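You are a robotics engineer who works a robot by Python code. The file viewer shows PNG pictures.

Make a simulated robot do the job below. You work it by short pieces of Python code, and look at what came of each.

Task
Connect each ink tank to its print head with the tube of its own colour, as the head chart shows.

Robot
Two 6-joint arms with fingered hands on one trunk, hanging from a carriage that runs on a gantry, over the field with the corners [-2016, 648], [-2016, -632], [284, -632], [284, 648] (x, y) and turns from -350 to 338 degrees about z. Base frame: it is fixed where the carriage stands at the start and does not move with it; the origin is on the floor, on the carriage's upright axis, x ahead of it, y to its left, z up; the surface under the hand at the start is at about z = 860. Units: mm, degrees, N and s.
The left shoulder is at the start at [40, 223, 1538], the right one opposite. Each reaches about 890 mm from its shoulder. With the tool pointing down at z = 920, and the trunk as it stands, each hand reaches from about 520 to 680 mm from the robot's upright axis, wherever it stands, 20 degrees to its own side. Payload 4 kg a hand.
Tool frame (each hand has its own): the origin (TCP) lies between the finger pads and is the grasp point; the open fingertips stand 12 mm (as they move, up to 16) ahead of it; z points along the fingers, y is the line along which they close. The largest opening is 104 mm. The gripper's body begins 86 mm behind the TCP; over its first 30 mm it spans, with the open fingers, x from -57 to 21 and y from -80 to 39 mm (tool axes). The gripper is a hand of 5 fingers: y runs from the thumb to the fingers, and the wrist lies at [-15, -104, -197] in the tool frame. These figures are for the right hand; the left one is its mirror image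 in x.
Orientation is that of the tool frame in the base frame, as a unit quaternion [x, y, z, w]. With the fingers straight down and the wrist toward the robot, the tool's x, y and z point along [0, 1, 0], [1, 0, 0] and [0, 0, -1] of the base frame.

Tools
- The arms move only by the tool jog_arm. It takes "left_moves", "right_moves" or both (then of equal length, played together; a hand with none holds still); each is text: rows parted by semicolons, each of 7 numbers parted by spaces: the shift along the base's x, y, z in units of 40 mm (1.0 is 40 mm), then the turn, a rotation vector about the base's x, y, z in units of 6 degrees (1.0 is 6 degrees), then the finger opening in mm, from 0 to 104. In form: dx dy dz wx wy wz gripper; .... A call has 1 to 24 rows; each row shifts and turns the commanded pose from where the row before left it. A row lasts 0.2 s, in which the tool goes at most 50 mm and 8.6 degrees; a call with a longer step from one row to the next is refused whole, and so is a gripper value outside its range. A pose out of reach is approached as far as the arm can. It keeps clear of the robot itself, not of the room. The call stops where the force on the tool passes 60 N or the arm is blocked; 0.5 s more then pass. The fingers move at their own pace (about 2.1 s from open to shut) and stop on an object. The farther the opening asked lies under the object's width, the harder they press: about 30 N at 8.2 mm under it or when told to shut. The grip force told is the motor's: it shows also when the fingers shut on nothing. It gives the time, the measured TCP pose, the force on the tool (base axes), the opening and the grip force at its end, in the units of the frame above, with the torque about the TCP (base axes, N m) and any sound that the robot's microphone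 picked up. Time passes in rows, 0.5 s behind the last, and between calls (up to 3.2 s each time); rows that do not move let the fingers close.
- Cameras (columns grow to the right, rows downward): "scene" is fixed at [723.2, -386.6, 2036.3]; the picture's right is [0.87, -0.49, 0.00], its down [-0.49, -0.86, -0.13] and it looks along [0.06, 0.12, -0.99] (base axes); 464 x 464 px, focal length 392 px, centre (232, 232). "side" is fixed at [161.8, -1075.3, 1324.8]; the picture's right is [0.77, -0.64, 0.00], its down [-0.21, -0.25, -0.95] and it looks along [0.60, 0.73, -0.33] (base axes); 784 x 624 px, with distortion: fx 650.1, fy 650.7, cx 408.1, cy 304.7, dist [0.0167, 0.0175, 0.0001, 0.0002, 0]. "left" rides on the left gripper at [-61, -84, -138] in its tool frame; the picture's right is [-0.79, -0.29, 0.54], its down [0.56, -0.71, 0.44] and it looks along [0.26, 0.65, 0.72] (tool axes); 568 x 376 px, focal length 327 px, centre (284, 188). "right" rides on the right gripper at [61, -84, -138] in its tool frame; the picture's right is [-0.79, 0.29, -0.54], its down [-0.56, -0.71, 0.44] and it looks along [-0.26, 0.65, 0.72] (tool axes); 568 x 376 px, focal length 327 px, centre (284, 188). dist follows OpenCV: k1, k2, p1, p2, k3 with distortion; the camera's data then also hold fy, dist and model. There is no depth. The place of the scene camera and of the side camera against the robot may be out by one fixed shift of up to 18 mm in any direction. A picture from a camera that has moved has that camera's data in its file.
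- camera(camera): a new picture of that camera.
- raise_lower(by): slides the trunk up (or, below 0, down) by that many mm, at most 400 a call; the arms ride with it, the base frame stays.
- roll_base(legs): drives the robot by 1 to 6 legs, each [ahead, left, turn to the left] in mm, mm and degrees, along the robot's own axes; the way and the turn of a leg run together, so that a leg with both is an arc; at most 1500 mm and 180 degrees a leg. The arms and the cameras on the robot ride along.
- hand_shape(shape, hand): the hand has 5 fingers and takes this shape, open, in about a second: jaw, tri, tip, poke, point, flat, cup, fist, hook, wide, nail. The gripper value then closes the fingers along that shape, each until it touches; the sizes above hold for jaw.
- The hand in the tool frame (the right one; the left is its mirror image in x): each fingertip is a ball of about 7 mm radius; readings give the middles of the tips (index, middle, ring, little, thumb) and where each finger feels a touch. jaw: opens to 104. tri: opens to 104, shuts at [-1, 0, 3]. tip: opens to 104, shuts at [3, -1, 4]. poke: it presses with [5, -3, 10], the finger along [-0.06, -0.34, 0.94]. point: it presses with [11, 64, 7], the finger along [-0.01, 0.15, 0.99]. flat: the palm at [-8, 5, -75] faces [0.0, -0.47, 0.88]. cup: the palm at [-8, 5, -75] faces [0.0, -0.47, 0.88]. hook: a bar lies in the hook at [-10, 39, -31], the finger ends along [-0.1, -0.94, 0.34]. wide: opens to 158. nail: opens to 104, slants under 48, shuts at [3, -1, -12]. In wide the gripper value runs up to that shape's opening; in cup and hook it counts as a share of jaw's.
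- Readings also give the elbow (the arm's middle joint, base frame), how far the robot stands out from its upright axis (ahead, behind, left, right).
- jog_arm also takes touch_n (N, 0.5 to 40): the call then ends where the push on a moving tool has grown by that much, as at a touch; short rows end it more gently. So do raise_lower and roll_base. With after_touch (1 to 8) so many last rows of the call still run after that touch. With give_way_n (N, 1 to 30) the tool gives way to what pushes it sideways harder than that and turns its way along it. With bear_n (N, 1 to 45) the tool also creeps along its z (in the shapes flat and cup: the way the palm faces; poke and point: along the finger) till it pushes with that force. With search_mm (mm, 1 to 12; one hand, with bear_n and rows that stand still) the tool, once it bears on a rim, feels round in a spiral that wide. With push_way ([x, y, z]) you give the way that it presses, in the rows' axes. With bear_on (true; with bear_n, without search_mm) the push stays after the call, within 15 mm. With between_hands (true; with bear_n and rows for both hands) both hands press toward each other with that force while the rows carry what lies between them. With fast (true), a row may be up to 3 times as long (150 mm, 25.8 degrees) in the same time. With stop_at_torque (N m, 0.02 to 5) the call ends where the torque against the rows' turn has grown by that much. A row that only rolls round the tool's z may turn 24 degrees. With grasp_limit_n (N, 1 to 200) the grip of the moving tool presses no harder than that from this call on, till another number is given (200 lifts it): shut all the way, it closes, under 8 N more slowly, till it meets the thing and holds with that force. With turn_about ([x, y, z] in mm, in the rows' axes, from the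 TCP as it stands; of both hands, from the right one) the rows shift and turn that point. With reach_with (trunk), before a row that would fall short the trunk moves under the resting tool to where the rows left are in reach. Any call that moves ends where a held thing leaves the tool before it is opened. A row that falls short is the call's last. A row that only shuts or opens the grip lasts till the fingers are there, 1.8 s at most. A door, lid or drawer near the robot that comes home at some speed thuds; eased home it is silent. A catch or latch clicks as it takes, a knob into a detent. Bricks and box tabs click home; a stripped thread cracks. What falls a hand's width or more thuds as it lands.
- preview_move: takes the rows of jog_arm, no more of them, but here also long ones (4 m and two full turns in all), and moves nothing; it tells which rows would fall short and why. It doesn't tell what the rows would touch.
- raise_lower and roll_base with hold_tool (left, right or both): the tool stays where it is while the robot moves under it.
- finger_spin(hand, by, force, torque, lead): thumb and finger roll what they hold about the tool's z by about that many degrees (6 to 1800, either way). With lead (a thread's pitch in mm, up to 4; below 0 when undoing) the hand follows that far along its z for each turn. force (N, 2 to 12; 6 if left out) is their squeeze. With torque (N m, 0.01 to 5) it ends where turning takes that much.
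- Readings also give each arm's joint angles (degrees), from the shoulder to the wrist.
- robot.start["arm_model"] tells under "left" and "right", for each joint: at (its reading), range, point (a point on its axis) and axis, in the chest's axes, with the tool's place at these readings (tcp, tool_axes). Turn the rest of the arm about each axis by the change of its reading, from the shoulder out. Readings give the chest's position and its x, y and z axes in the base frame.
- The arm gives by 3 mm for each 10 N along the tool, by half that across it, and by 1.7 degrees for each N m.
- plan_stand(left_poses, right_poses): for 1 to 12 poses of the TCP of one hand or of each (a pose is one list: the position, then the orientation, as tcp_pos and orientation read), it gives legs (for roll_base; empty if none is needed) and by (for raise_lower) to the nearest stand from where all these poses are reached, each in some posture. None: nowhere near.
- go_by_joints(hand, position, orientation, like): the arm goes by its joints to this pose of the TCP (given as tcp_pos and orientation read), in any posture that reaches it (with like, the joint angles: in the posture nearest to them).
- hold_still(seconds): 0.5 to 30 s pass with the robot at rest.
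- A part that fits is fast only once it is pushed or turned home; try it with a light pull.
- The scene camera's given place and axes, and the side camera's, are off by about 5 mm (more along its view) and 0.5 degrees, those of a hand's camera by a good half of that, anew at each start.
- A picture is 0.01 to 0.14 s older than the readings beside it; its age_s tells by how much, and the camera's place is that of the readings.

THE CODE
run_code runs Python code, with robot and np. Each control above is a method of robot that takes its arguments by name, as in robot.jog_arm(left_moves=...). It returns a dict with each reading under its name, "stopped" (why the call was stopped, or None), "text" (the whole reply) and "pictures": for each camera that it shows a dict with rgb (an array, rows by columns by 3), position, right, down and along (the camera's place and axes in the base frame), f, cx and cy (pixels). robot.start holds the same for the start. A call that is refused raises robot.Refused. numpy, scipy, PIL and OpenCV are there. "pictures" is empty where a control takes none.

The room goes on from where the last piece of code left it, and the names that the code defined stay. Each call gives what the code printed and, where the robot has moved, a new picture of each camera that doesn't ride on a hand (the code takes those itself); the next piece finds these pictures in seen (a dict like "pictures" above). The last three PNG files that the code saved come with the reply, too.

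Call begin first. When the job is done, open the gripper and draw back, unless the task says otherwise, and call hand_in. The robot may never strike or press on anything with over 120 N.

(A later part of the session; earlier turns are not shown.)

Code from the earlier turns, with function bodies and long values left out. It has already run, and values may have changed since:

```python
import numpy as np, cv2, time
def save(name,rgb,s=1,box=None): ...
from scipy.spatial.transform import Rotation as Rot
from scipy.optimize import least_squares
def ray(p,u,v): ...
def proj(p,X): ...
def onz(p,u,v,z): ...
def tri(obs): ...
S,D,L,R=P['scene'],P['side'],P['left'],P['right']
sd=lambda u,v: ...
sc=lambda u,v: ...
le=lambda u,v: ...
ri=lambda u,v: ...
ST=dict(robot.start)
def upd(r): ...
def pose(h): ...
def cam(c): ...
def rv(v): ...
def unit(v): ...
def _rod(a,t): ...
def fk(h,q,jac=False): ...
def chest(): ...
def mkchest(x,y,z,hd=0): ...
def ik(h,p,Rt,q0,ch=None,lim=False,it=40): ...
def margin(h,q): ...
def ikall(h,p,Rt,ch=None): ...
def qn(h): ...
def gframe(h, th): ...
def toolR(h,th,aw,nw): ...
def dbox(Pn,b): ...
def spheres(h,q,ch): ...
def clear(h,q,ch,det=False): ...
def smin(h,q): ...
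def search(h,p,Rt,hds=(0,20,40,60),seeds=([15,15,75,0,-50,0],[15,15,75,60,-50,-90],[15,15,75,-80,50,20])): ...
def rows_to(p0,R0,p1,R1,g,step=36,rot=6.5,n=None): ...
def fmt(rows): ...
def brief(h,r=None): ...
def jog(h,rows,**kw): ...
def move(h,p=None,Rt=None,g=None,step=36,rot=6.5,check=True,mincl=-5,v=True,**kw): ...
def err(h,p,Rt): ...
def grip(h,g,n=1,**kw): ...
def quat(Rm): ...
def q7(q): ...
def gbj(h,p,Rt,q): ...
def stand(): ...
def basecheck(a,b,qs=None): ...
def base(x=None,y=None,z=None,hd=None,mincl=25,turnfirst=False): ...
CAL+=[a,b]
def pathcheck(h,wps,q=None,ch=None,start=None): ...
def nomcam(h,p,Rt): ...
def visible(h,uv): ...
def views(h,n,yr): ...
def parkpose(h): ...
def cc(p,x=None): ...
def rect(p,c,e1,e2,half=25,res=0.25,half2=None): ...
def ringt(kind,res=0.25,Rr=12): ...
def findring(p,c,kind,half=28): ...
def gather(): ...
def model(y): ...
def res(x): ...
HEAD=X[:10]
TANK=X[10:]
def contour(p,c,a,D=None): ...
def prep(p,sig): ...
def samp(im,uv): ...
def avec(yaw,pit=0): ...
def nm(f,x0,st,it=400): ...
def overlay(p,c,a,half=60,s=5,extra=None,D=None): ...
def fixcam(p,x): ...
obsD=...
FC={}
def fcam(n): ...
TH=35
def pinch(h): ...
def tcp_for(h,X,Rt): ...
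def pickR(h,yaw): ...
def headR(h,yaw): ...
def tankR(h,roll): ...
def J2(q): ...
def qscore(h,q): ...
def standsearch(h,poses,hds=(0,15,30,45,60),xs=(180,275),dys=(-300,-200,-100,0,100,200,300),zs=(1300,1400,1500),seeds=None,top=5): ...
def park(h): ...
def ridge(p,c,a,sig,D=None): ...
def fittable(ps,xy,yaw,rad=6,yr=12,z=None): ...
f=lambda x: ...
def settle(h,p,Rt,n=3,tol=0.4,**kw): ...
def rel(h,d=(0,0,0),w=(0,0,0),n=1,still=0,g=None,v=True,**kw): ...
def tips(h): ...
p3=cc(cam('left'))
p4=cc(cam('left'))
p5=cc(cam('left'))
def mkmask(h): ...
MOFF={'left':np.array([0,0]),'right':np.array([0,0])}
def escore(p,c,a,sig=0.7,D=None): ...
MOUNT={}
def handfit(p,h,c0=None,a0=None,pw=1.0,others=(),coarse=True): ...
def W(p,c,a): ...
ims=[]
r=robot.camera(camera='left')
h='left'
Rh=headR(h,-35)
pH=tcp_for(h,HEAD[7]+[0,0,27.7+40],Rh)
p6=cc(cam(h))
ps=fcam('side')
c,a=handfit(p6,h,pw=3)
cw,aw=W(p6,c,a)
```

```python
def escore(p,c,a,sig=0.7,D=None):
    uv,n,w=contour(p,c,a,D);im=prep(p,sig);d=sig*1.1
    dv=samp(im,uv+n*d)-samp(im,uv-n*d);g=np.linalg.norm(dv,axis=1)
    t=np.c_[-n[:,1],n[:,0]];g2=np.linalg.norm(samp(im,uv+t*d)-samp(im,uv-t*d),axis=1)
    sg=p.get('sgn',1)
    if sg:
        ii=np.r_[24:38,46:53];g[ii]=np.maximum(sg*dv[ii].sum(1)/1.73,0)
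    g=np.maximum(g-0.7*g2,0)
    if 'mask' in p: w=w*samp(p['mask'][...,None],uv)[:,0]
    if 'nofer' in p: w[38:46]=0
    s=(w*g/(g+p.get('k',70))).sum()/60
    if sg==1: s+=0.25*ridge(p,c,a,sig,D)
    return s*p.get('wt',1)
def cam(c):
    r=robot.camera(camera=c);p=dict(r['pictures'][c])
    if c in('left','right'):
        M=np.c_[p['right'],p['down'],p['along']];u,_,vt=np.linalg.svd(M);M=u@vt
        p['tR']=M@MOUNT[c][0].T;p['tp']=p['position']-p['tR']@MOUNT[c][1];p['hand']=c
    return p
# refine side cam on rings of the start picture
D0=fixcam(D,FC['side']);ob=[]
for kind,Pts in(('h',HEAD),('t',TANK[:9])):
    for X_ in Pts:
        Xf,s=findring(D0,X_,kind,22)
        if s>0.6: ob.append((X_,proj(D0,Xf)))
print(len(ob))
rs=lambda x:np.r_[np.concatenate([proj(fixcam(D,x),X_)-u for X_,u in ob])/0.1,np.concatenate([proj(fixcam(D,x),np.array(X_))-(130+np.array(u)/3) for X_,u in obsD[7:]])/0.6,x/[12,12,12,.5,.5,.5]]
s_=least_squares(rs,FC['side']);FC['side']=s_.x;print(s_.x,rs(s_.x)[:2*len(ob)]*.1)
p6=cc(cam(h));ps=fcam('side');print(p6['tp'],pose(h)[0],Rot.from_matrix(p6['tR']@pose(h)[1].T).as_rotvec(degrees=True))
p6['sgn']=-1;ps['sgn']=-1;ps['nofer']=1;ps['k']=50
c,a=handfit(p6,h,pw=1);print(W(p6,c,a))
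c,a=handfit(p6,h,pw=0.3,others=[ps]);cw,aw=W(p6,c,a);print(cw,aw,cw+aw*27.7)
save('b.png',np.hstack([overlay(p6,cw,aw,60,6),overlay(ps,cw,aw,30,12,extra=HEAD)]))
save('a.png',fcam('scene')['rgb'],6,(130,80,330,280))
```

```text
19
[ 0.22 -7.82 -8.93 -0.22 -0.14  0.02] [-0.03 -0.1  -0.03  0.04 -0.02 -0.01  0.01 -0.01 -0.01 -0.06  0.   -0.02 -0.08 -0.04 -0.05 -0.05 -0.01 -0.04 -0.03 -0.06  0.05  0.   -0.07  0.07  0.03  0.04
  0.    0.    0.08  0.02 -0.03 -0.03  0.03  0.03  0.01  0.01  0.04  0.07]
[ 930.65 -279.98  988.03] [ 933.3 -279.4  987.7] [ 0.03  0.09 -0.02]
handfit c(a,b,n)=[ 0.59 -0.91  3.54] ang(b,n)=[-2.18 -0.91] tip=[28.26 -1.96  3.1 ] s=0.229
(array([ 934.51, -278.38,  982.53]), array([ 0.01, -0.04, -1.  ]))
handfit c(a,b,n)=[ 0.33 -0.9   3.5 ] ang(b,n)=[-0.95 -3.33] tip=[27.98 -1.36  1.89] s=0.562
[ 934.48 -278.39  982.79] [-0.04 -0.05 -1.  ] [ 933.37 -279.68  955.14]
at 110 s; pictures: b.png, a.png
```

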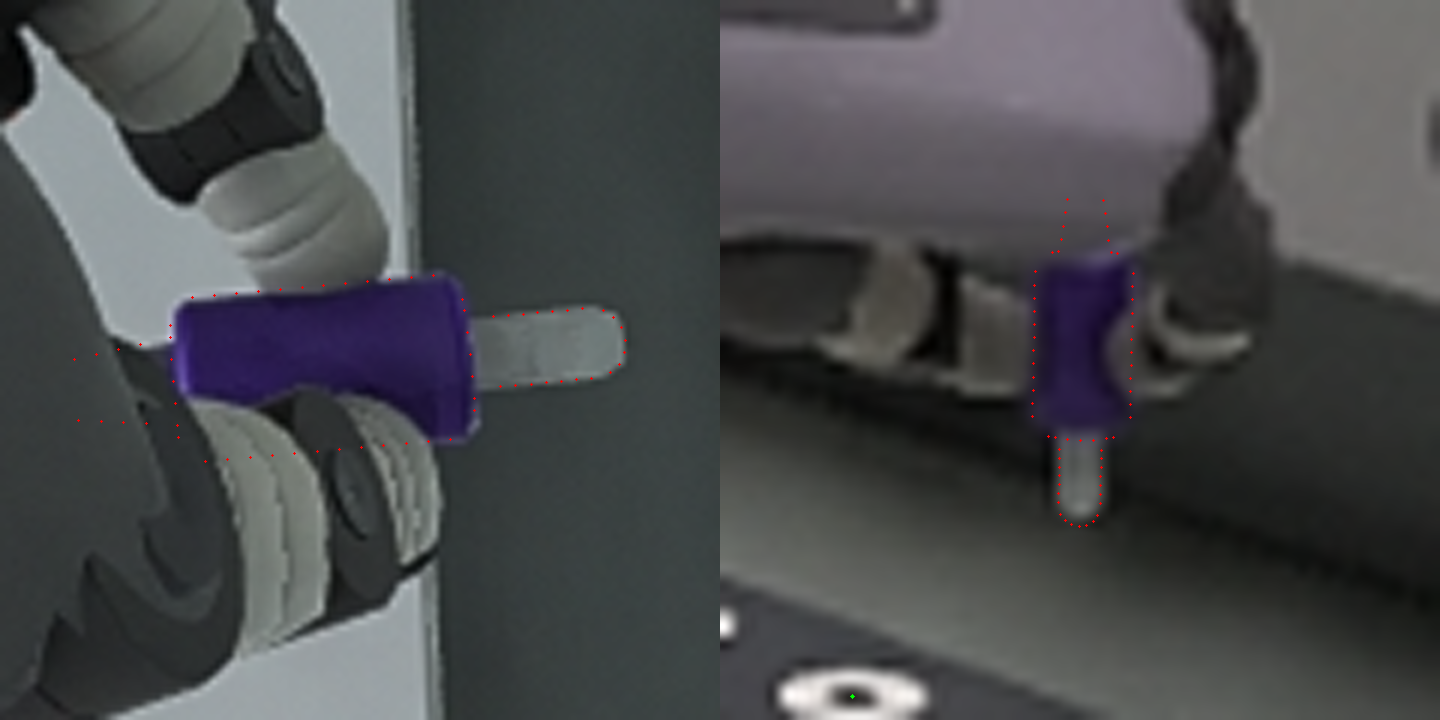

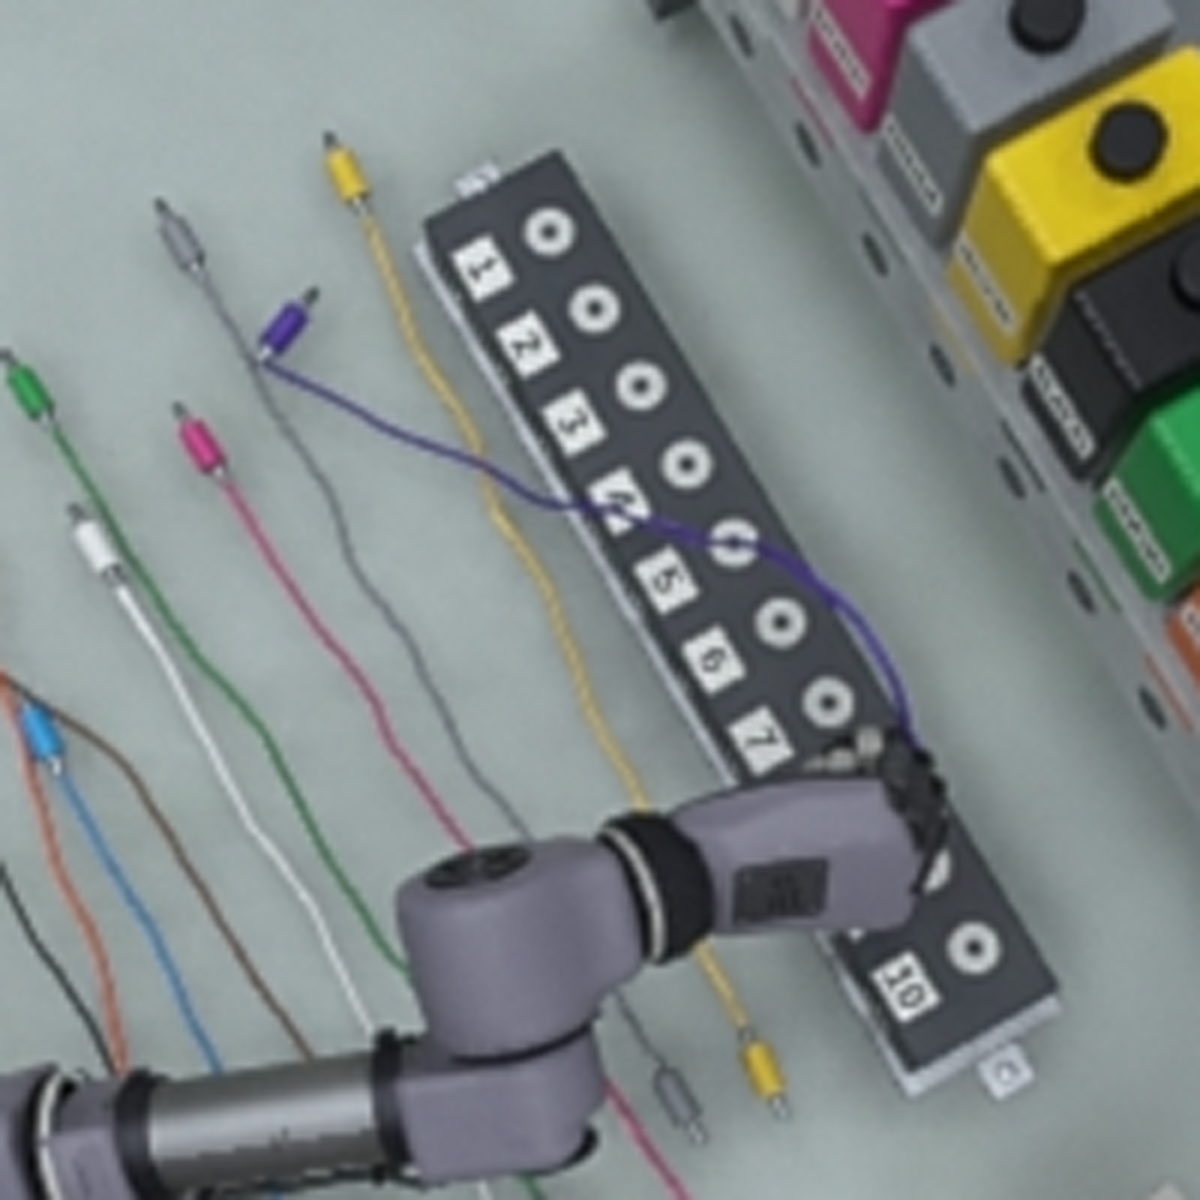

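```python
def findring2(p,c,kind,half=20):
    return findring(p,c,kind,half)
def refine(p,v=True):
    ob=[]
    for kind,Pts in(('h',HEAD),('t',TANK)):
        uv=proj(p,Pts);ok=((Pts-p['position'])@p['along']>50)&(uv[:,0]>12)&(uv[:,0]<556)&(uv[:,1]>12)&(uv[:,1]<364)
        for i in np.where(ok)[0]:
            Xf,s=findring(p,Pts[i],kind,21)
            if s>0.88: ob.append((Pts[i],proj(p,Xf),kind+str(i+1)))
    def app(x):
        q=dict(p);Rr=rv(x[3:]);q['position']=p['tp']+Rr@(p['position']-p['tp'])+x[:3];q['tp']=p['tp']+x[:3];q['tR']=Rr@p['tR']
        for n in('right','down','along'): q[n]=Rr@p[n]
        return q
    if not ob:
        if v: print('no rings')
        return p
    rs=lambda x:np.r_[np.concatenate([proj(app(x),X_)-u for X_,u,_ in ob])/0.2,x/[1,1,1,.12,.12,.12]]
    s_=least_squares(rs,np.zeros(6),loss='soft_l1',f_scale=2)
    if v: print('rings',[o[2] for o in ob],'corr',s_.x,'res',np.abs(rs(s_.x)[:-6]).max().round(1)*.2)
    return app(s_.x)
def align_w(a,tg):
    w=np.cross(a,tg);n=np.linalg.norm(w);return np.degrees(w/max(n,1e-9)*np.arcsin(min(n,1)))
def steer(h,tip,a,tipT,aT,rotgain=1.0,n=None,still=2,**kw):
    w=align_w(a,aT)*rotgain;tp=pose(h)[0];newtip=tp+rv(w)@(tip-tp);d=tipT-newtip
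    n=n or max(1,int(np.ceil(max(np.linalg.norm(d)/8,np.linalg.norm(w)/3))))
    return rel(h,d,w,n=n,still=still,**kw)
def look(h,sgn,side=True,c0=None,a0=None,pw=0.5,coarse=True):
    p=refine(cc(cam(h)));p['sgn']=sgn;oth=[]
    if side: ps=fcam('side');ps.update(sgn=sgn,nofer=1,k=50);oth=[ps]
    c,a=handfit(p,h,c0,a0,pw=pw,others=oth,coarse=coarse);cw,aw=W(p,c,a)
    im=[overlay(p,cw,aw,60,5,extra=np.r_[HEAD,TANK])]+[overlay(o,cw,aw,30,10,extra=np.r_[HEAD,TANK]) for o in oth]
    return dict(c=c,a=a,cw=cw,aw=aw,tip=cw+aw*27.7,p=p,im=np.hstack(im))
L1=look(h,-1);print(L1['tip']-HEAD[7],L1['aw'])
steer(h,L1['tip'],L1['aw'],HEAD[7]+[0,0,14],np.array([0,0,-1.]))
L2=look(h,-1);print(L2['tip']-HEAD[7],L2['aw'])
save('a.png',L2['im'],1.3)
```

```text
rings ['h7', 'h8', 'h9', 'h10', 't6', 't9', 't10'] corr [ 1.37  1.65  0.48  0.01  0.05 -0.02] res 0.06
handfit c(a,b,n)=[ 0.63 -0.99  3.66] ang(b,n)=[-0.99 -3.29] tip=[28.28 -1.47  2.07] s=0.563
[ 2.89 -0.97 39.93] [-0.04 -0.05 -1.  ]
left p [ 928.1 -279.1  962.7] F [-0.21, -0.42, 0.01] w 9.7 gf 6.5 q [ -4.  23. 102.  -6. -27. -30.] | stop: None ['left_touch: [[-5.0, 4.6, 3.9], -, -, -, [-0.8, -8.7, 5.0]]']
rings ['h7', 'h8', 'h9', 'h10', 't6', 't10'] corr [ 0.23  1.93 -0.31 -0.01  0.05 -0.02] res 0.08000000000000002
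handfit c(a,b,n)=[ 0.73 -1.25  3.93] ang(b,n)=[-1.71 -0.73] tip=[28.42 -2.08  3.58] s=0.289
[ 1.11  0.25 14.7 ] [ 0.04  0.02 -1.  ]
at 112 s; pictures: scene, side, a.png
```

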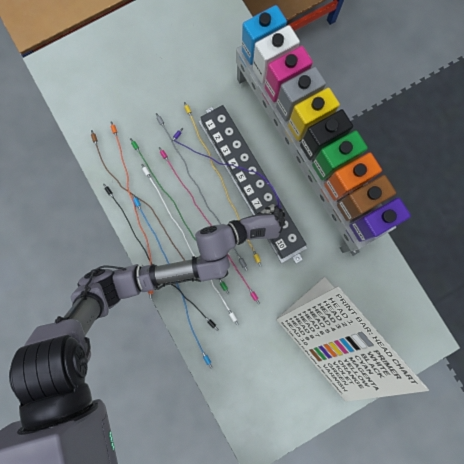

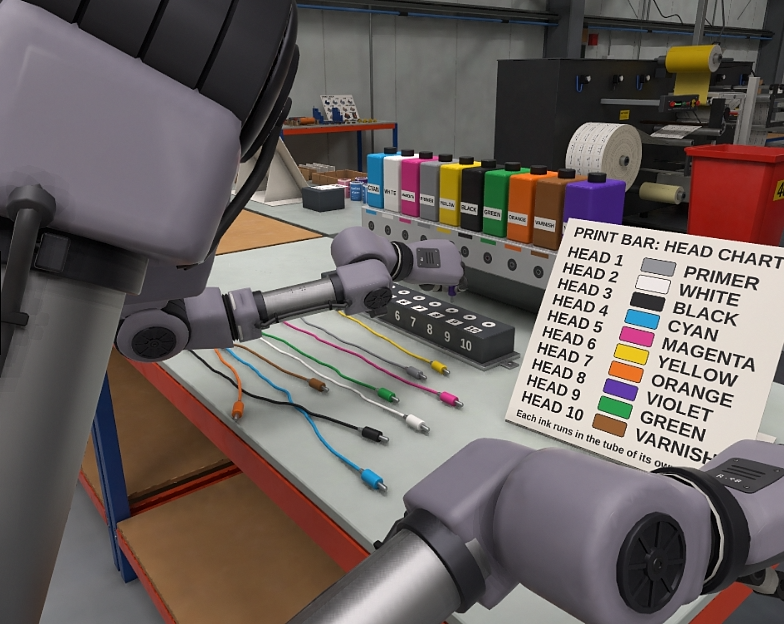

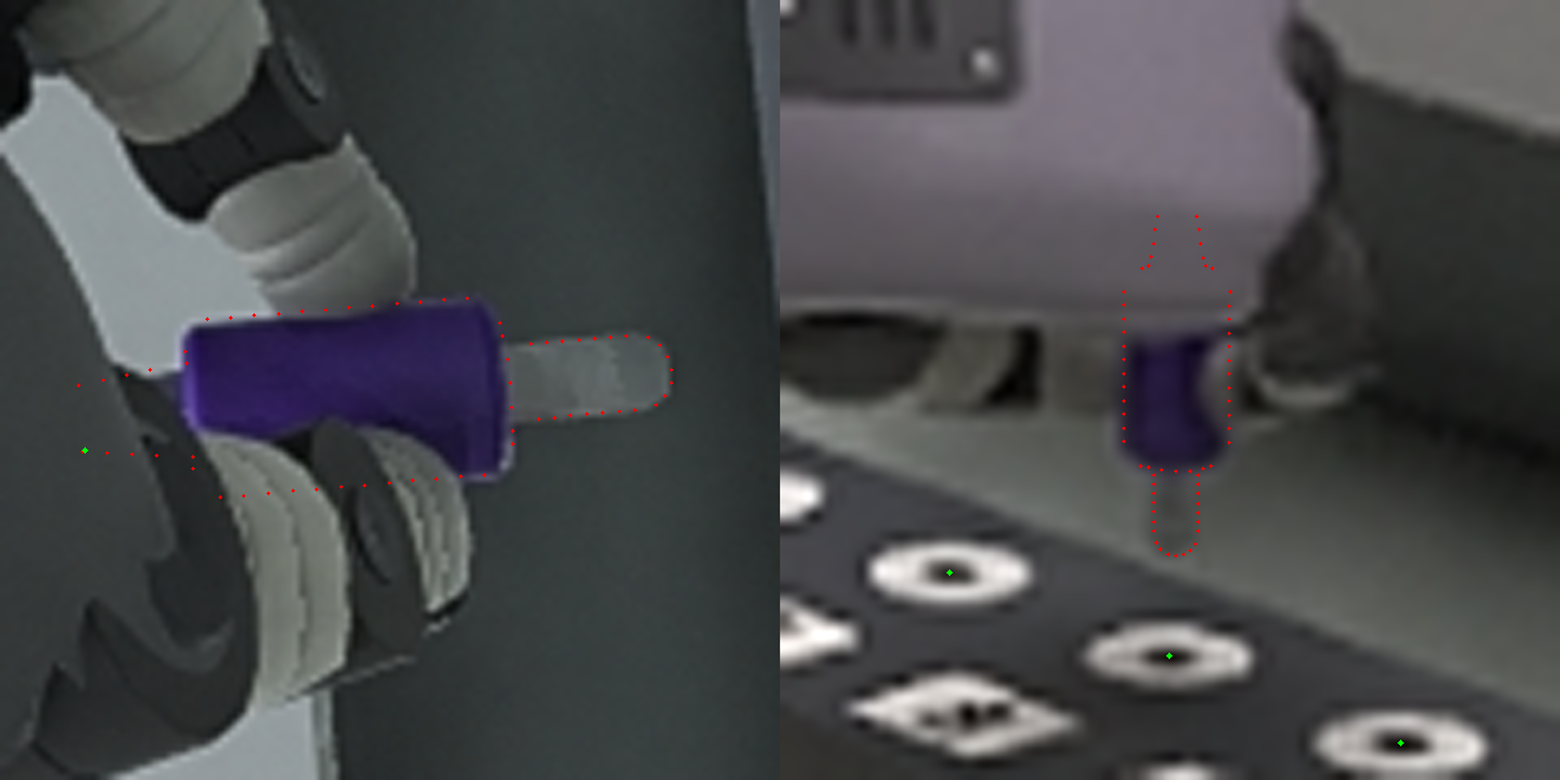

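```python
cH,aH=L1['c'],L1['a']
def tipnow(h,c,a):
    p=refine(cc(cam(h)),False);cw,aw=W(p,c,a);return cw+aw*27.7,aw,p
t_,a_,p=tipnow(h,cH,aH);print(t_-HEAD[7],a_)
rel(h,HEAD[7]+[0,0,3]-t_,n=3,still=2)
t_,a_,p=tipnow(h,cH,aH);print(t_-HEAD[7],a_)
ims=[p['rgb'][200:320,250:400]]
for i in range(5):
    r=rel(h,(0,0,-2.5),still=3);t_,a_,p=tipnow(h,cH,aH);print(t_-HEAD[7],r['left_torque'])
    ims.append(p['rgb'][200:320,250:400])
    if r['left_mean force'][2]>4: break
ims+=[ims[-1]*0]*(6-len(ims))
save('a.png',np.vstack([np.hstack(ims[:3]),np.hstack(ims[3:])]),3.5)
```

```text
[-0.48 -0.11 14.77] [-0.01  0.   -1.  ]
left p [ 928.7 -280.4  950.6] F [-0.01, 0.14, -0.11] w 9.7 gf 6.8 q [ -4.  22. 100.  -7. -25. -30.] | stop: None ['left_touch: [[-5.5, 5.1, 4.3], -, -, -, [-0.3, -9.4, 5.5]]']
[-0.15 -0.02  2.59] [-0.  0. -1.]
left p [ 928.4 -281.2  948.5] F [0.09, 0.18, 0.15] w 9.7 gf 7.5 q [ -4.  22. 100.  -7. -25. -30.] | stop: None ['left_touch: [[-5.0, 5.4, 3.8], -, -, -, [-1.2, -8.4, 6.1]]']
[-0.17 -0.04  0.59] [-0.01, -0.02, -0.02]
left p [ 927.9 -281.   945.8] F [-0.55, 0.21, -0.48] w 9.7 gf 6.7 q [ -4.  22.  99.  -7. -24. -30.] | stop: None ['left_touch: [[-5.2, 5.4, 3.8], -, -, -, [-1.6, -9.2, 4.9]]']
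[-0.04 -0.11 -1.92] [0.02, 0.01, 0.01]
left p [ 928.7 -281.1  944. ] F [0.04, -0.16, 1.13] w 9.7 gf 6.8 q [ -4.  22.  99.  -7. -24. -30.] | stop: None ['left_touch: [[-4.8, 5.0, 4.3], -, -, -, [-0.9, -8.3, 5.0]]']
[ 0.27 -0.22 -4.15] [0.0, 0.02, 0.02]
left p [ 928.8 -279.7  941.4] F [-0.03, -1.0, 2.43] w 10.1 gf 15.2 q [ -4.  21.  98.  -8. -23. -30.] | stop: None ['left_touch: [[-5.4, 5.5, 3.6], -, -, -, [-0.2, -8.6, 4.5]]']
[ 0.34 -0.69 -6.47] [-0.07, 0.01, -0.02]
left p [ 929.3 -282.   938.5] F [-0.28, -1.65, 5.19] w 9.1 gf 15.3 q [ -4.  21.  98.  -8. -22. -29.] | stop: None ['left_touch: [[-5.0, 6.2, 3.8], -, -, -, [0.7, -7.2, 4.2]]']
[ 0.57 -1.35 -8.06] [-0.02, -0.05, 0.02]
at 118 s; pictures: scene, side, a.png
```

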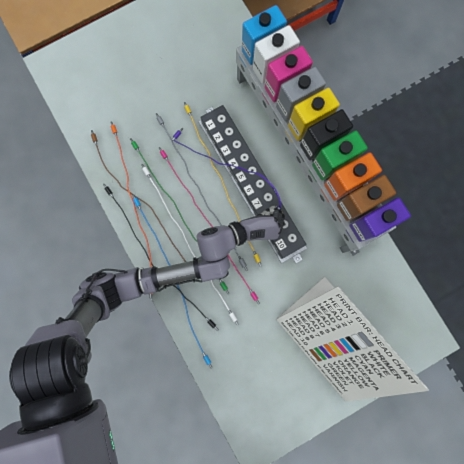

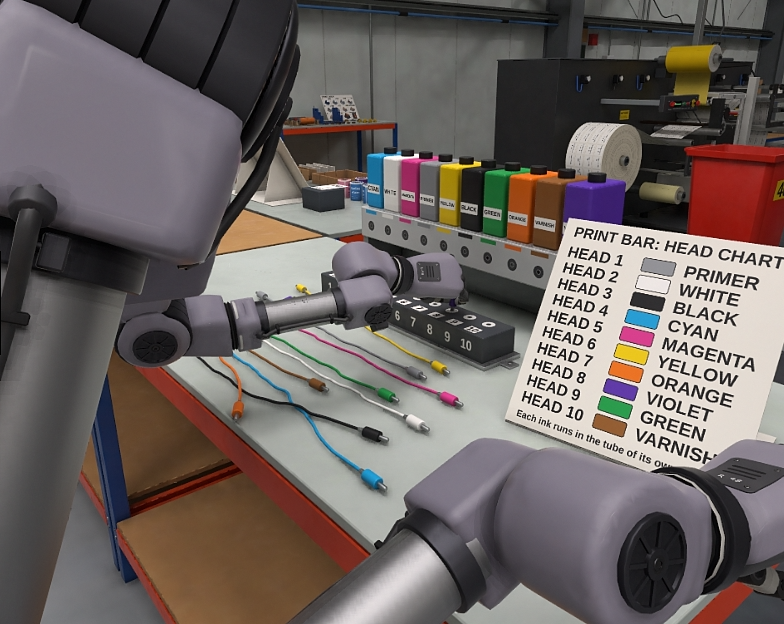

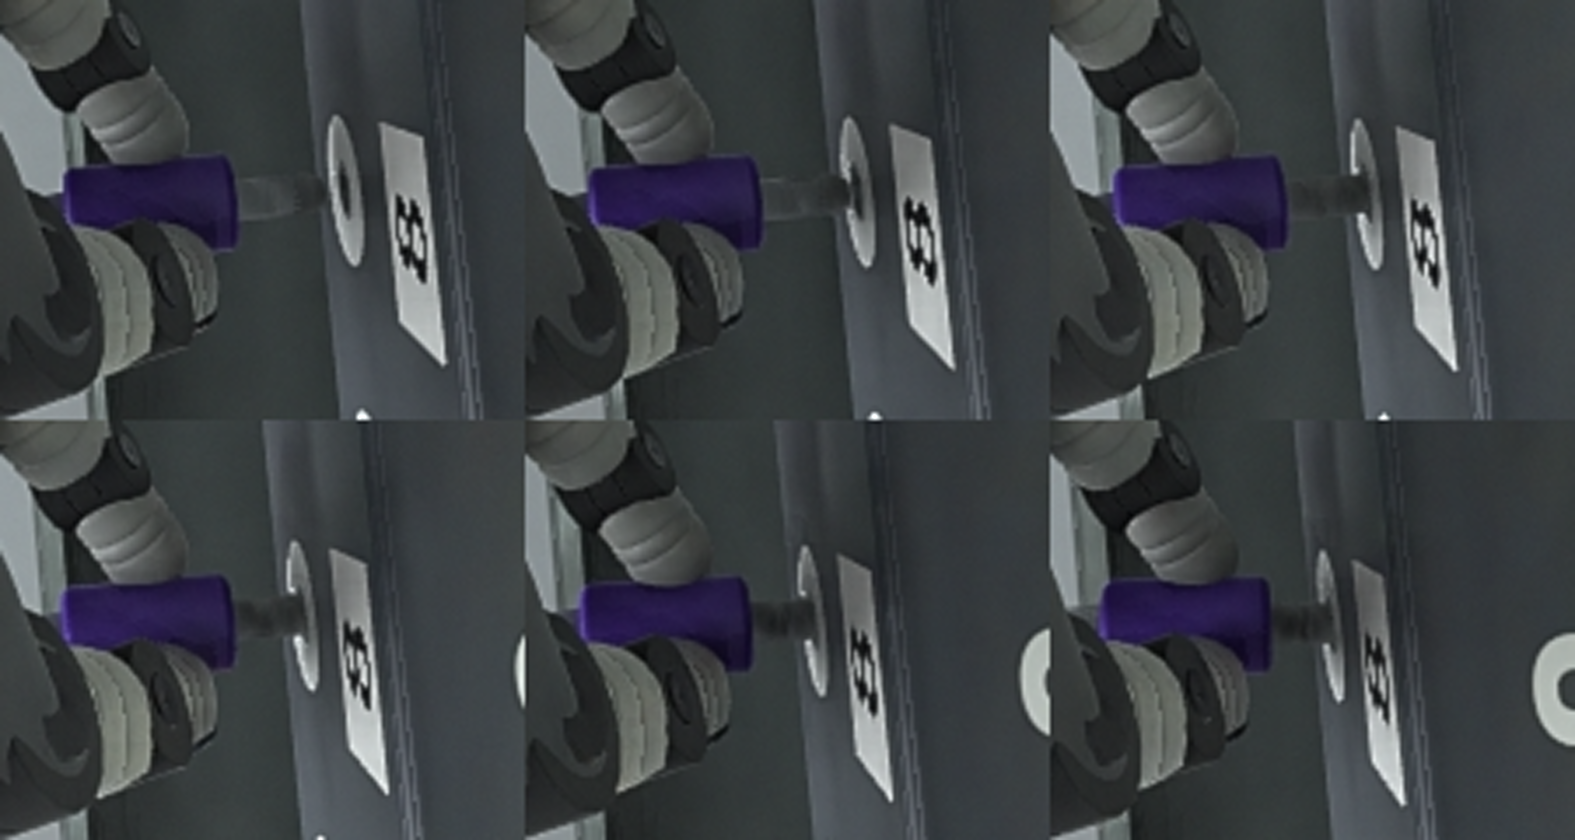

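```python
r=rel(h,still=3,grasp_limit_n=30)
ims=[]
for i in range(6):
    r=rel(h,(0,0,-2.0),still=3);t_,a_,p=tipnow(h,cH,aH);print(t_-HEAD[7],r['left_torque'],[l for l in r['text'].split('\n') if ':' not in l or 'sound' in l])
    ims.append(p['rgb'][200:320,250:400])
    if r['left_mean force'][2]>18: break
ims+=[ims[-1]*0]*(6-len(ims))
save('a.png',np.vstack([np.hstack(ims[:3]),np.hstack(ims[3:])]),3.5)
```

```text
left p [ 929.2 -282.2  938.1] F [0.14, -1.74, 4.49] w 7.4 gf 30.3 q [ -4.  21.  98.  -8. -22. -29.] | stop: None ['left_touch: [[-4.6, 6.3, 4.2], -, -, -, [1.5, -6.8, 3.7]]']
left p [ 929.1 -280.7  939.8] F [-0.51, -2.45, 6.23] w 6.6 gf 29.8 q [ -4.  21.  98.  -8. -22. -29.] | stop: None ['left_touch: [[-4.6, 6.2, 4.0], -, -, -, [2.1, -6.3, 4.0]]']
[ 1.05 -1.39 -8.39] [-0.05, -0.01, 0.01] []
left p [ 927.9 -281.   937.4] F [-1.05, -2.14, 7.82] w 6.6 gf 30.0 q [ -4.  21.  97.  -9. -22. -29.] | stop: None ['left_touch: [[-4.7, 6.5, 3.6], -, -, -, [0.2, -6.6, 3.0]]']
[  0.55  -1.27 -10.85] [-0.03, -0.01, -0.02] []
left p [ 927.9 -280.7  937.5] F [-2.14, -1.94, 10.38] w 7.0 gf 29.9 q [ -4.  21.  97.  -9. -22. -29.] | stop: None ['left_touch: [[-5.5, 6.7, 4.0], -, -, -, [0.8, -6.5, 4.2]]']
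[  0.7   -0.96 -10.74] [-0.03, -0.03, -0.02] []
left p [ 928.1 -281.2  937. ] F [-3.67, 0.29, 13.57] w 7.0 gf 30.2 q [ -4.  21.  97.  -9. -21. -29.] | stop: None ['left_touch: [[-4.5, 5.3, 4.3], -, -, -, [0.1, -7.5, 3.8]]']
[  0.95  -0.99 -10.94] [-0.04, -0.02, 0.07] []
left p [ 928.5 -280.5  937. ] F [-4.8, -0.34, 15.89] w 7.0 gf 30.0 q [ -4.  21.  97.  -9. -21. -29.] | stop: None ['left_touch: [[-5.5, 5.3, 4.5], -, -, -, [0.0, -6.6, 3.8]]']
[  1.06  -1.25 -11.06] [0.01, -0.01, 0.04] []
left p [ 926.6 -282.5  931.5] F [-6.57, -2.24, 14.08] w 6.3 gf 30.2 q [ -4.  20.  96. -10. -20. -28.] | stop: None ['left_touch: [[-3.6, 3.4, 7.0], -, -, -, [5.5, -5.0, 3.2]]']
[ -0.95  -3.51 -16.97] [-0.17, -0.08, 0.0] []
at 124 s; pictures: scene, side, a.png
```

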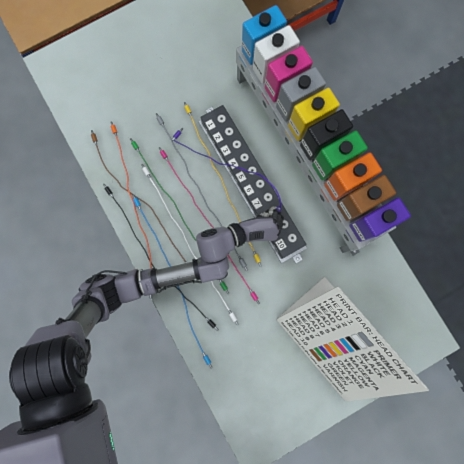

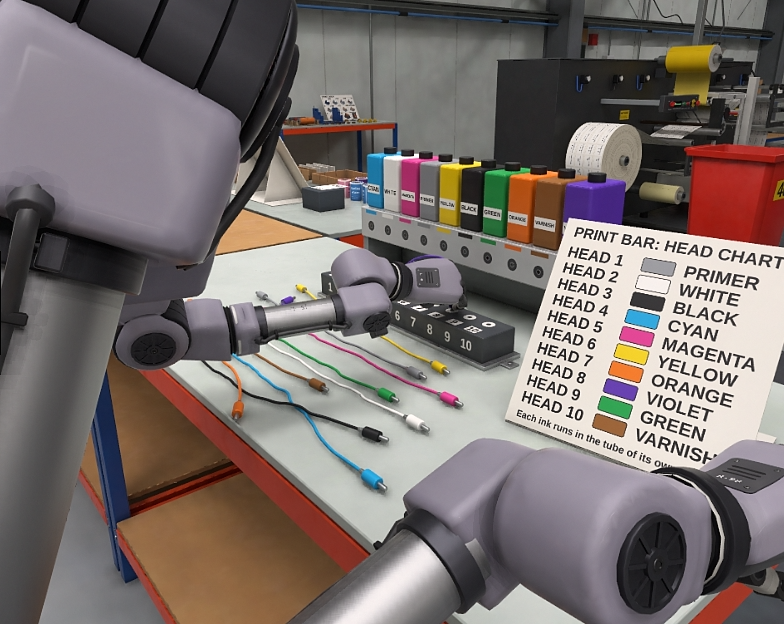

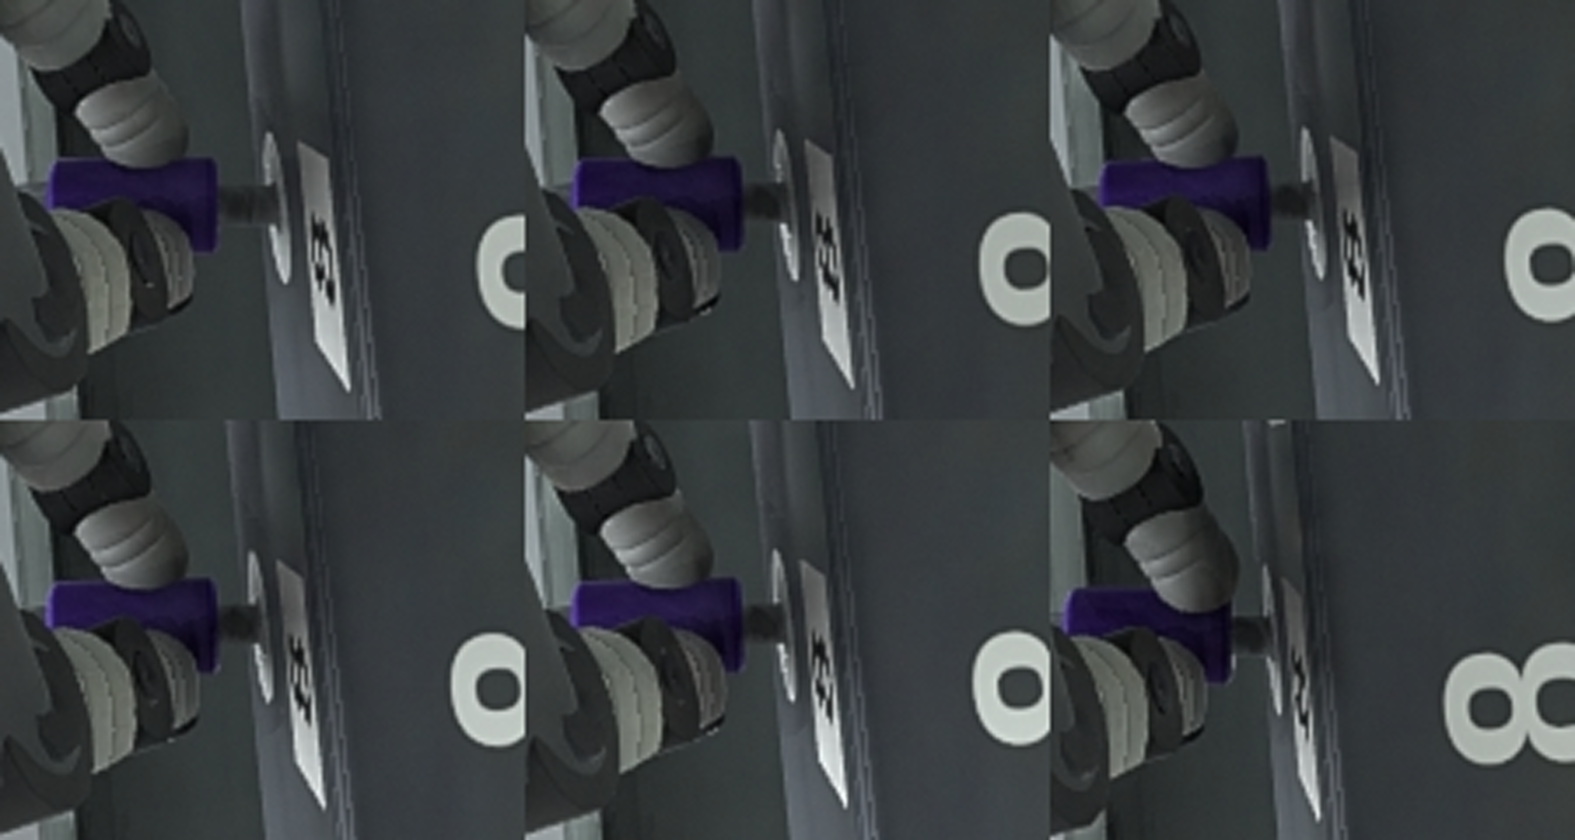

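```python
for i in range(3):
    r=rel(h,(-1.0,-0.3,2.0),still=3)
    if r['left_mean force'][2]<3: break
grip(h,28,n=1);rel(h,still=2)
p=refine(cc(cam(h)))
rel(h,rv([0,0,35])@np.array([-22,0,8.]),n=3,still=2)
p2=refine(cc(cam(h)));ps=fcam('side')
def fitsock(ps_,X0,a0,sgn=0):
    e1=unit(np.cross(a0,[0,1,0.]));e2=np.cross(a0,e1)
    for q in ps_: q['sgn']=sgn
    def pos(x):
        a=unit(a0+np.radians(x[1])*e1+np.radians(x[2])*e2);return X0-a*(13+x[0]),a
    f=lambda x:-sum(escore(q,*pos(x)) for q in ps_)+0.002*((x[1]/5)**2+(x[2]/5)**2)
    C=[np.array([g,i,j]) for g in np.arange(-1,12,.5) for i in(-4,0,4) for j in(-4,0,4)];s=[f(x) for x in C]
    r=min([nm(f,C[i],[.4,2,2]) for i in np.argsort(s)[:3]],key=lambda r:r.fun);print('gap,tilt',r.x,'s',-r.fun);return pos(r.x)+(r.x[0],)
cw,aw,g=fitsock([p2],HEAD[7],np.array([0,0,-1.]))
save('a.png',np.hstack([overlay(p,cw,aw,50,6,extra=HEAD),overlay(p2,cw,aw,50,6,extra=HEAD),overlay(ps,cw,aw,30,10,extra=HEAD)]))
```

```text
left p [ 926.2 -282.4  931.9] F [-2.89, -3.12, 7.33] w 6.1 gf 30.1 q [ -4.  20.  97. -10. -21. -28.] | stop: None ['left_touch: [[-3.0, 5.6, 5.6], -, -, -, [5.2, -5.1, 2.9]]']
left p [ 926.  -282.2  931.9] F [-2.43, -3.13, 5.37] w 5.8 gf 30.0 q [ -4.  21.  97.  -9. -21. -28.] | stop: None ['left_touch: [[-2.6, 4.3, 7.0], -, -, -, [4.0, -4.3, 2.9]]']
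left p [ 925.2 -282.2  933.3] F [-1.03, -3.31, 2.78] w 5.5 gf 29.9 q [ -4.  21.  97.  -9. -21. -28.] | stop: None ['left_touch: [[-2.6, 5.3, 6.4], -, -, -, [3.7, -4.0, 2.8]]']
left p [ 924.9 -282.5  933.6] F [-0.34, -0.27, 0.2] w 28.1 gf 0.0 q [ -4.  21.  97.  -9. -21. -28.] | stop: None []
left p [ 924.9 -282.6  933.6] F [0.07, 0.06, -0.08] w 28.1 gf 0.0 q [ -4.  21.  97.  -9. -21. -28.] | stop: None []
rings ['t10'] corr [ 0.49  1.92  0.83 -0.05 -0.02  0.06] res 0.06
left p [ 907.9 -293.8  939.6] F [0.2, -0.24, 0.46] w 28.1 gf 0.1 q [ -7.  19. 102. -11. -23. -28.] | stop: None []
rings ['t10'] corr [ 0.74  1.51 -2.    0.04  0.06  0.07] res 0.06
gap,tilt [ 6.88  1.73 -4.24] s 0.14548071707445895
at 131 s; pictures: scene, side, a.png
```

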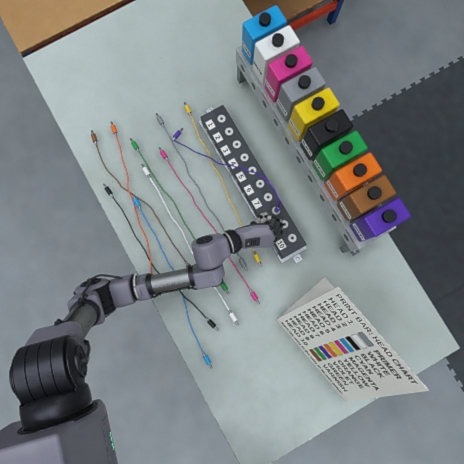

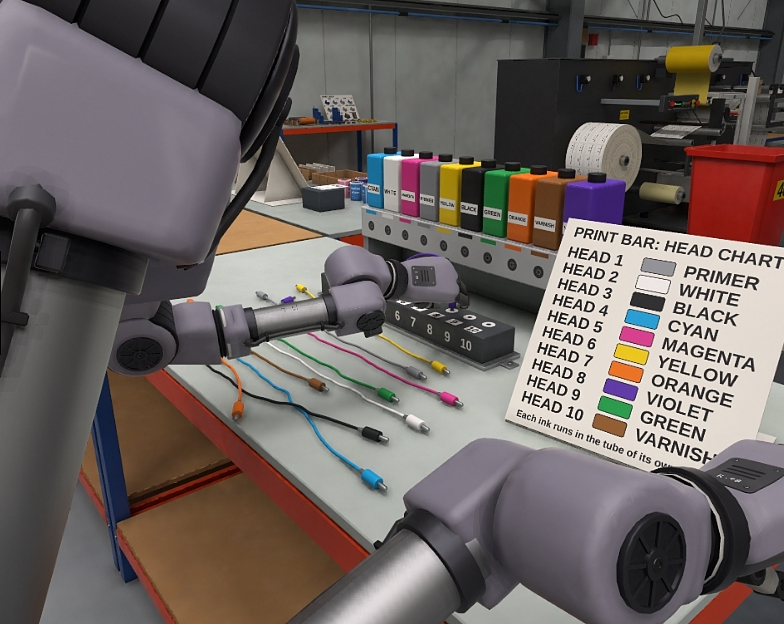

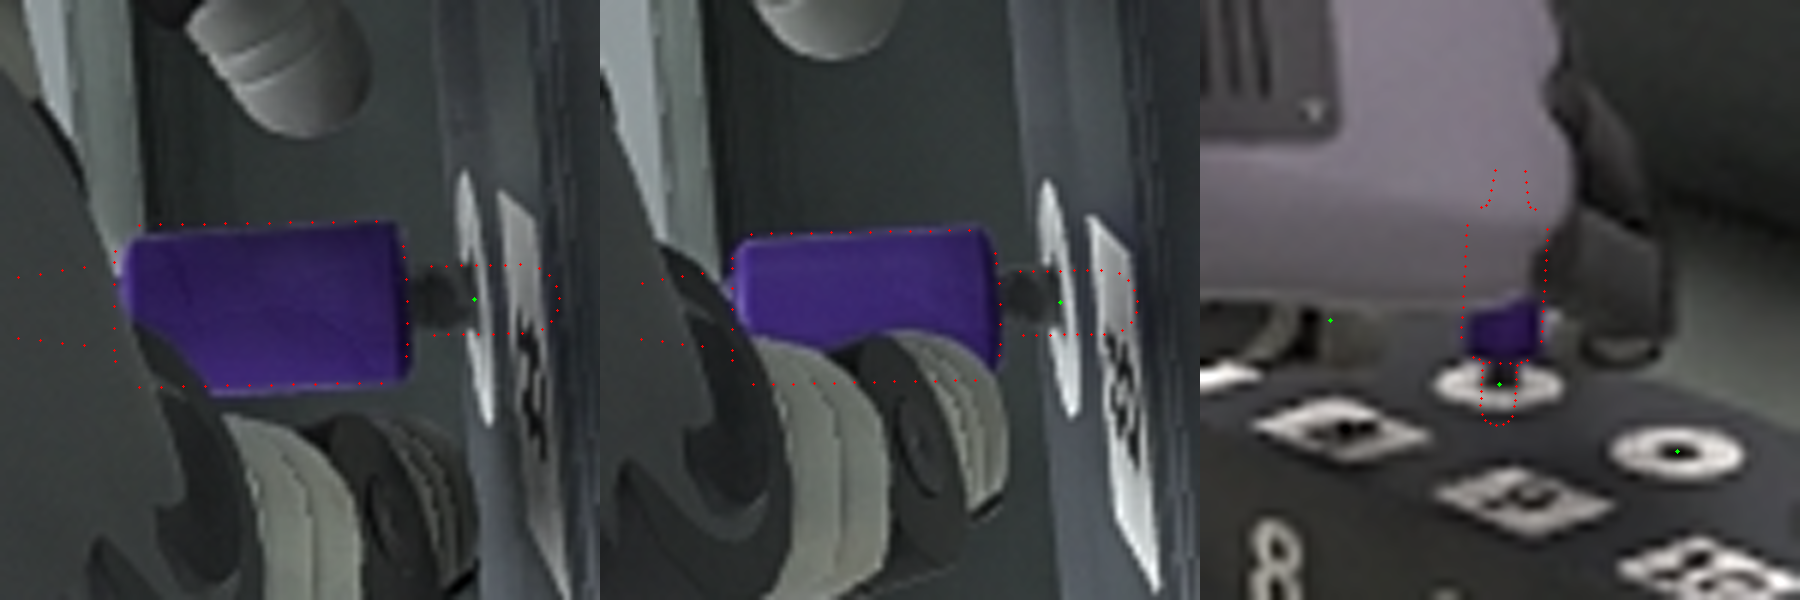

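```python
def pinchnow(h):
    p=refine(cc(cam(h)),False);return p['tp']+p['tR']@pinch(h),p
def goto_pinch(h,X,tol=0.7,n=3):
    for i in range(n):
        P_,p=pinchnow(h);d=np.array(X)-P_
        if np.linalg.norm(d)<tol: break
        rel(h,d,n=max(1,int(np.ceil(np.linalg.norm(d)/8))),still=2,v=False)
    else: P_,p=pinchnow(h)
    print('pinch err',P_-X);return p
a_,n_=gframe(h,TH);nw=pose(h)[1]@n_;bw=np.cross(nw,pose(h)[1]@a_)
Xg=HEAD[7]+[0,0,7+13+3]+bw*0.7
goto_pinch(h,Xg)
grip(h,0,grasp_limit_n=30);r=rel(h,still=3);print(r['left_fingertips'])
def sounds(r): return [l for l in r['text'].split('\n') if not l.startswith(('left','right','clock','trunk','robot x','stands','chest'))]
ims=[];ax=np.array([0,0,-1.])
for i in range(12):
    F=np.array(r['left_mean force']);lat=F-ax*(F@ax);d=np.clip(lat*0.25,-1.2,1.2)+(ax*1.5 if np.linalg.norm(lat)<3 else ax*0.3)
    r=rel(h,d,still=3);P_,p=pinchnow(h);print(P_-HEAD[7],sounds(r))
    ims.append(p['rgb'][210:310,250:370])
    if r['left_mean force'][2]>22 or sounds(r): break
ims+=[ims[-1]*0]*(12-len(ims))
save('a.png',np.vstack([np.hstack(ims[:4]),np.hstack(ims[4:8]),np.hstack(ims[8:])]),3.2)
```

```text
pinch err [ 0.24 -0.51  0.03]
left p [ 931.5 -278.5  941.7] F [0.11, -0.66, -0.01] w 8.1 gf 30.1 q [ -3.  22.  98.  -7. -22. -30.] | stop: None ['left_touch: [[-5.4, 6.6, 4.3], -, -, -, [-0.3, -7.4, 1.9]]']
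left p [ 931.6 -278.4  941.9] F [0.12, -1.1, -1.54] w 8.1 gf 30.5 q [ -3.  22.  98.  -7. -22. -30.] | stop: None ['left_touch: [[-5.0, 5.9, 4.4], -, -, -, [0.2, -6.6, 2.6]]']
[[-5.7, 9.8, 3.9], [9.9, -2.0, -59.0], [26.7, -3.7, -64.7], [43.0, -6.8, -70.0], [0.8, -11.3, 1.7]]
left p [ 931.3 -278.6  942.7] F [1.14, -1.07, 0.08] w 8.6 gf 30.4 q [ -4.  22.  98.  -7. -22. -29.] | stop: None ['left_touch: [[-4.4, 6.4, 4.2], -, -, -, [-0.8, -7.5, 2.0]]']
[-0.86 -0.04 22.88] []
left p [ 931.3 -279.3  940.6] F [0.31, -0.93, 2.97] w 8.6 gf 29.5 q [ -4.  22.  98.  -7. -22. -29.] | stop: None ['left_touch: [[-4.5, 7.6, 4.7], -, -, -, [0.0, -7.0, 1.6]]']
[-0.18 -0.56 22.17] []
left p [ 931.2 -279.3  940.6] F [0.72, -0.73, 3.92] w 8.6 gf 30.2 q [ -4.  22.  98.  -7. -22. -29.] | stop: None ['left_touch: [[-4.7, 6.5, 4.7], -, -, -, [-0.4, -6.0, 2.5]]']
[-0.26 -0.55 22.2 ] []
left p [ 931.9 -278.4  941.7] F [-1.33, 0.81, 6.5] w 8.5 gf 30.2 q [ -3.  21.  97.  -8. -22. -30.] | stop: None ['left_touch: [[-4.1, 6.4, 4.5], -, -, -, [0.0, -7.3, 1.6]]']
[ 0.2  -0.56 21.6 ] []
left p [ 931.8 -278.3  941.5] F [-0.71, 0.5, 8.75] w 8.5 gf 30.1 q [ -3.  21.  97.  -9. -22. -29.] | stop: None ['left_touch: [[-4.7, 5.5, 4.5], -, -, -, [-0.6, -7.0, 1.6]]']
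[ 0.12 -0.45 21.41] []
left p [ 932.  -278.2  941.4] F [-1.74, 0.5, 11.02] w 8.6 gf 30.3 q [ -3.  21.  97.  -9. -22. -29.] | stop: None ['left_touch: [[-5.1, 6.9, 3.6], -, -, -, [-1.0, -7.4, 1.7]]']
[ 0.29 -0.38 21.36] []
left p [ 932.  -278.7  940.2] F [-1.34, 0.74, 13.51] w 8.7 gf 30.3 q [ -4.  21.  97.  -9. -22. -28.] | stop: None ['left_touch: [[-5.3, 7.0, 3.3], -, -, -, [-0.8, -7.6, 1.4]]']
[ 0.16 -0.14 20.52] []
left p [ 931.7 -278.8  939.8] F [-1.12, 1.2, 14.84] w 8.7 gf 30.0 q [ -4.  21.  97.  -9. -21. -29.] | stop: None ['left_touch: [[-4.9, 6.2, 4.7], -, -, -, [-1.2, -7.0, 2.5]]']
[-0.07 -0.27 20.55] []
left p [ 931.7 -278.1  939.1] F [-2.69, 1.73, 15.74] w 8.6 gf 29.7 q [ -4.  21.  97.  -9. -21. -29.] | stop: None ['left_touch: [[-5.2, 5.9, 4.1], -, -, -, [-0.9, -8.0, 2.0]]']
[ 0.26  0.2  19.55] []
left p [ 931.6 -277.8  938.7] F [-2.18, 1.07, 15.6] w 8.6 gf 30.1 q [ -4.  21.  97.  -9. -21. -28.] | stop: None ['left_touch: [[-4.6, 5.9, 4.5], -, -, -, [-0.8, -7.6, 2.1]]']
[ 0.14  0.49 19.06] []
left p [ 931.4 -278.8  938.3] F [-1.4, 1.15, 15.79] w 8.6 gf 29.9 q [ -4.  21.  97.  -9. -21. -28.] | stop: None ['left_touch: [[-4.8, 6.2, 4.0], -, -, -, [-1.6, -7.1, 2.0]]']
[-0.38  0.41 18.57] []
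left p [ 931.1 -277.2  935.1] F [-0.59, 0.29, 13.75] w 8.7 gf 30.0 q [ -4.  21.  96. -10. -20. -28.] | stop: None ['left_touch: [[-5.2, 6.0, 4.0], -, -, -, [-2.5, -7.0, 2.1]]', 'heard: snap']
[-0.82  1.22 15.08] ['heard: snap']
at 148 s; pictures: scene, side, a.png
```

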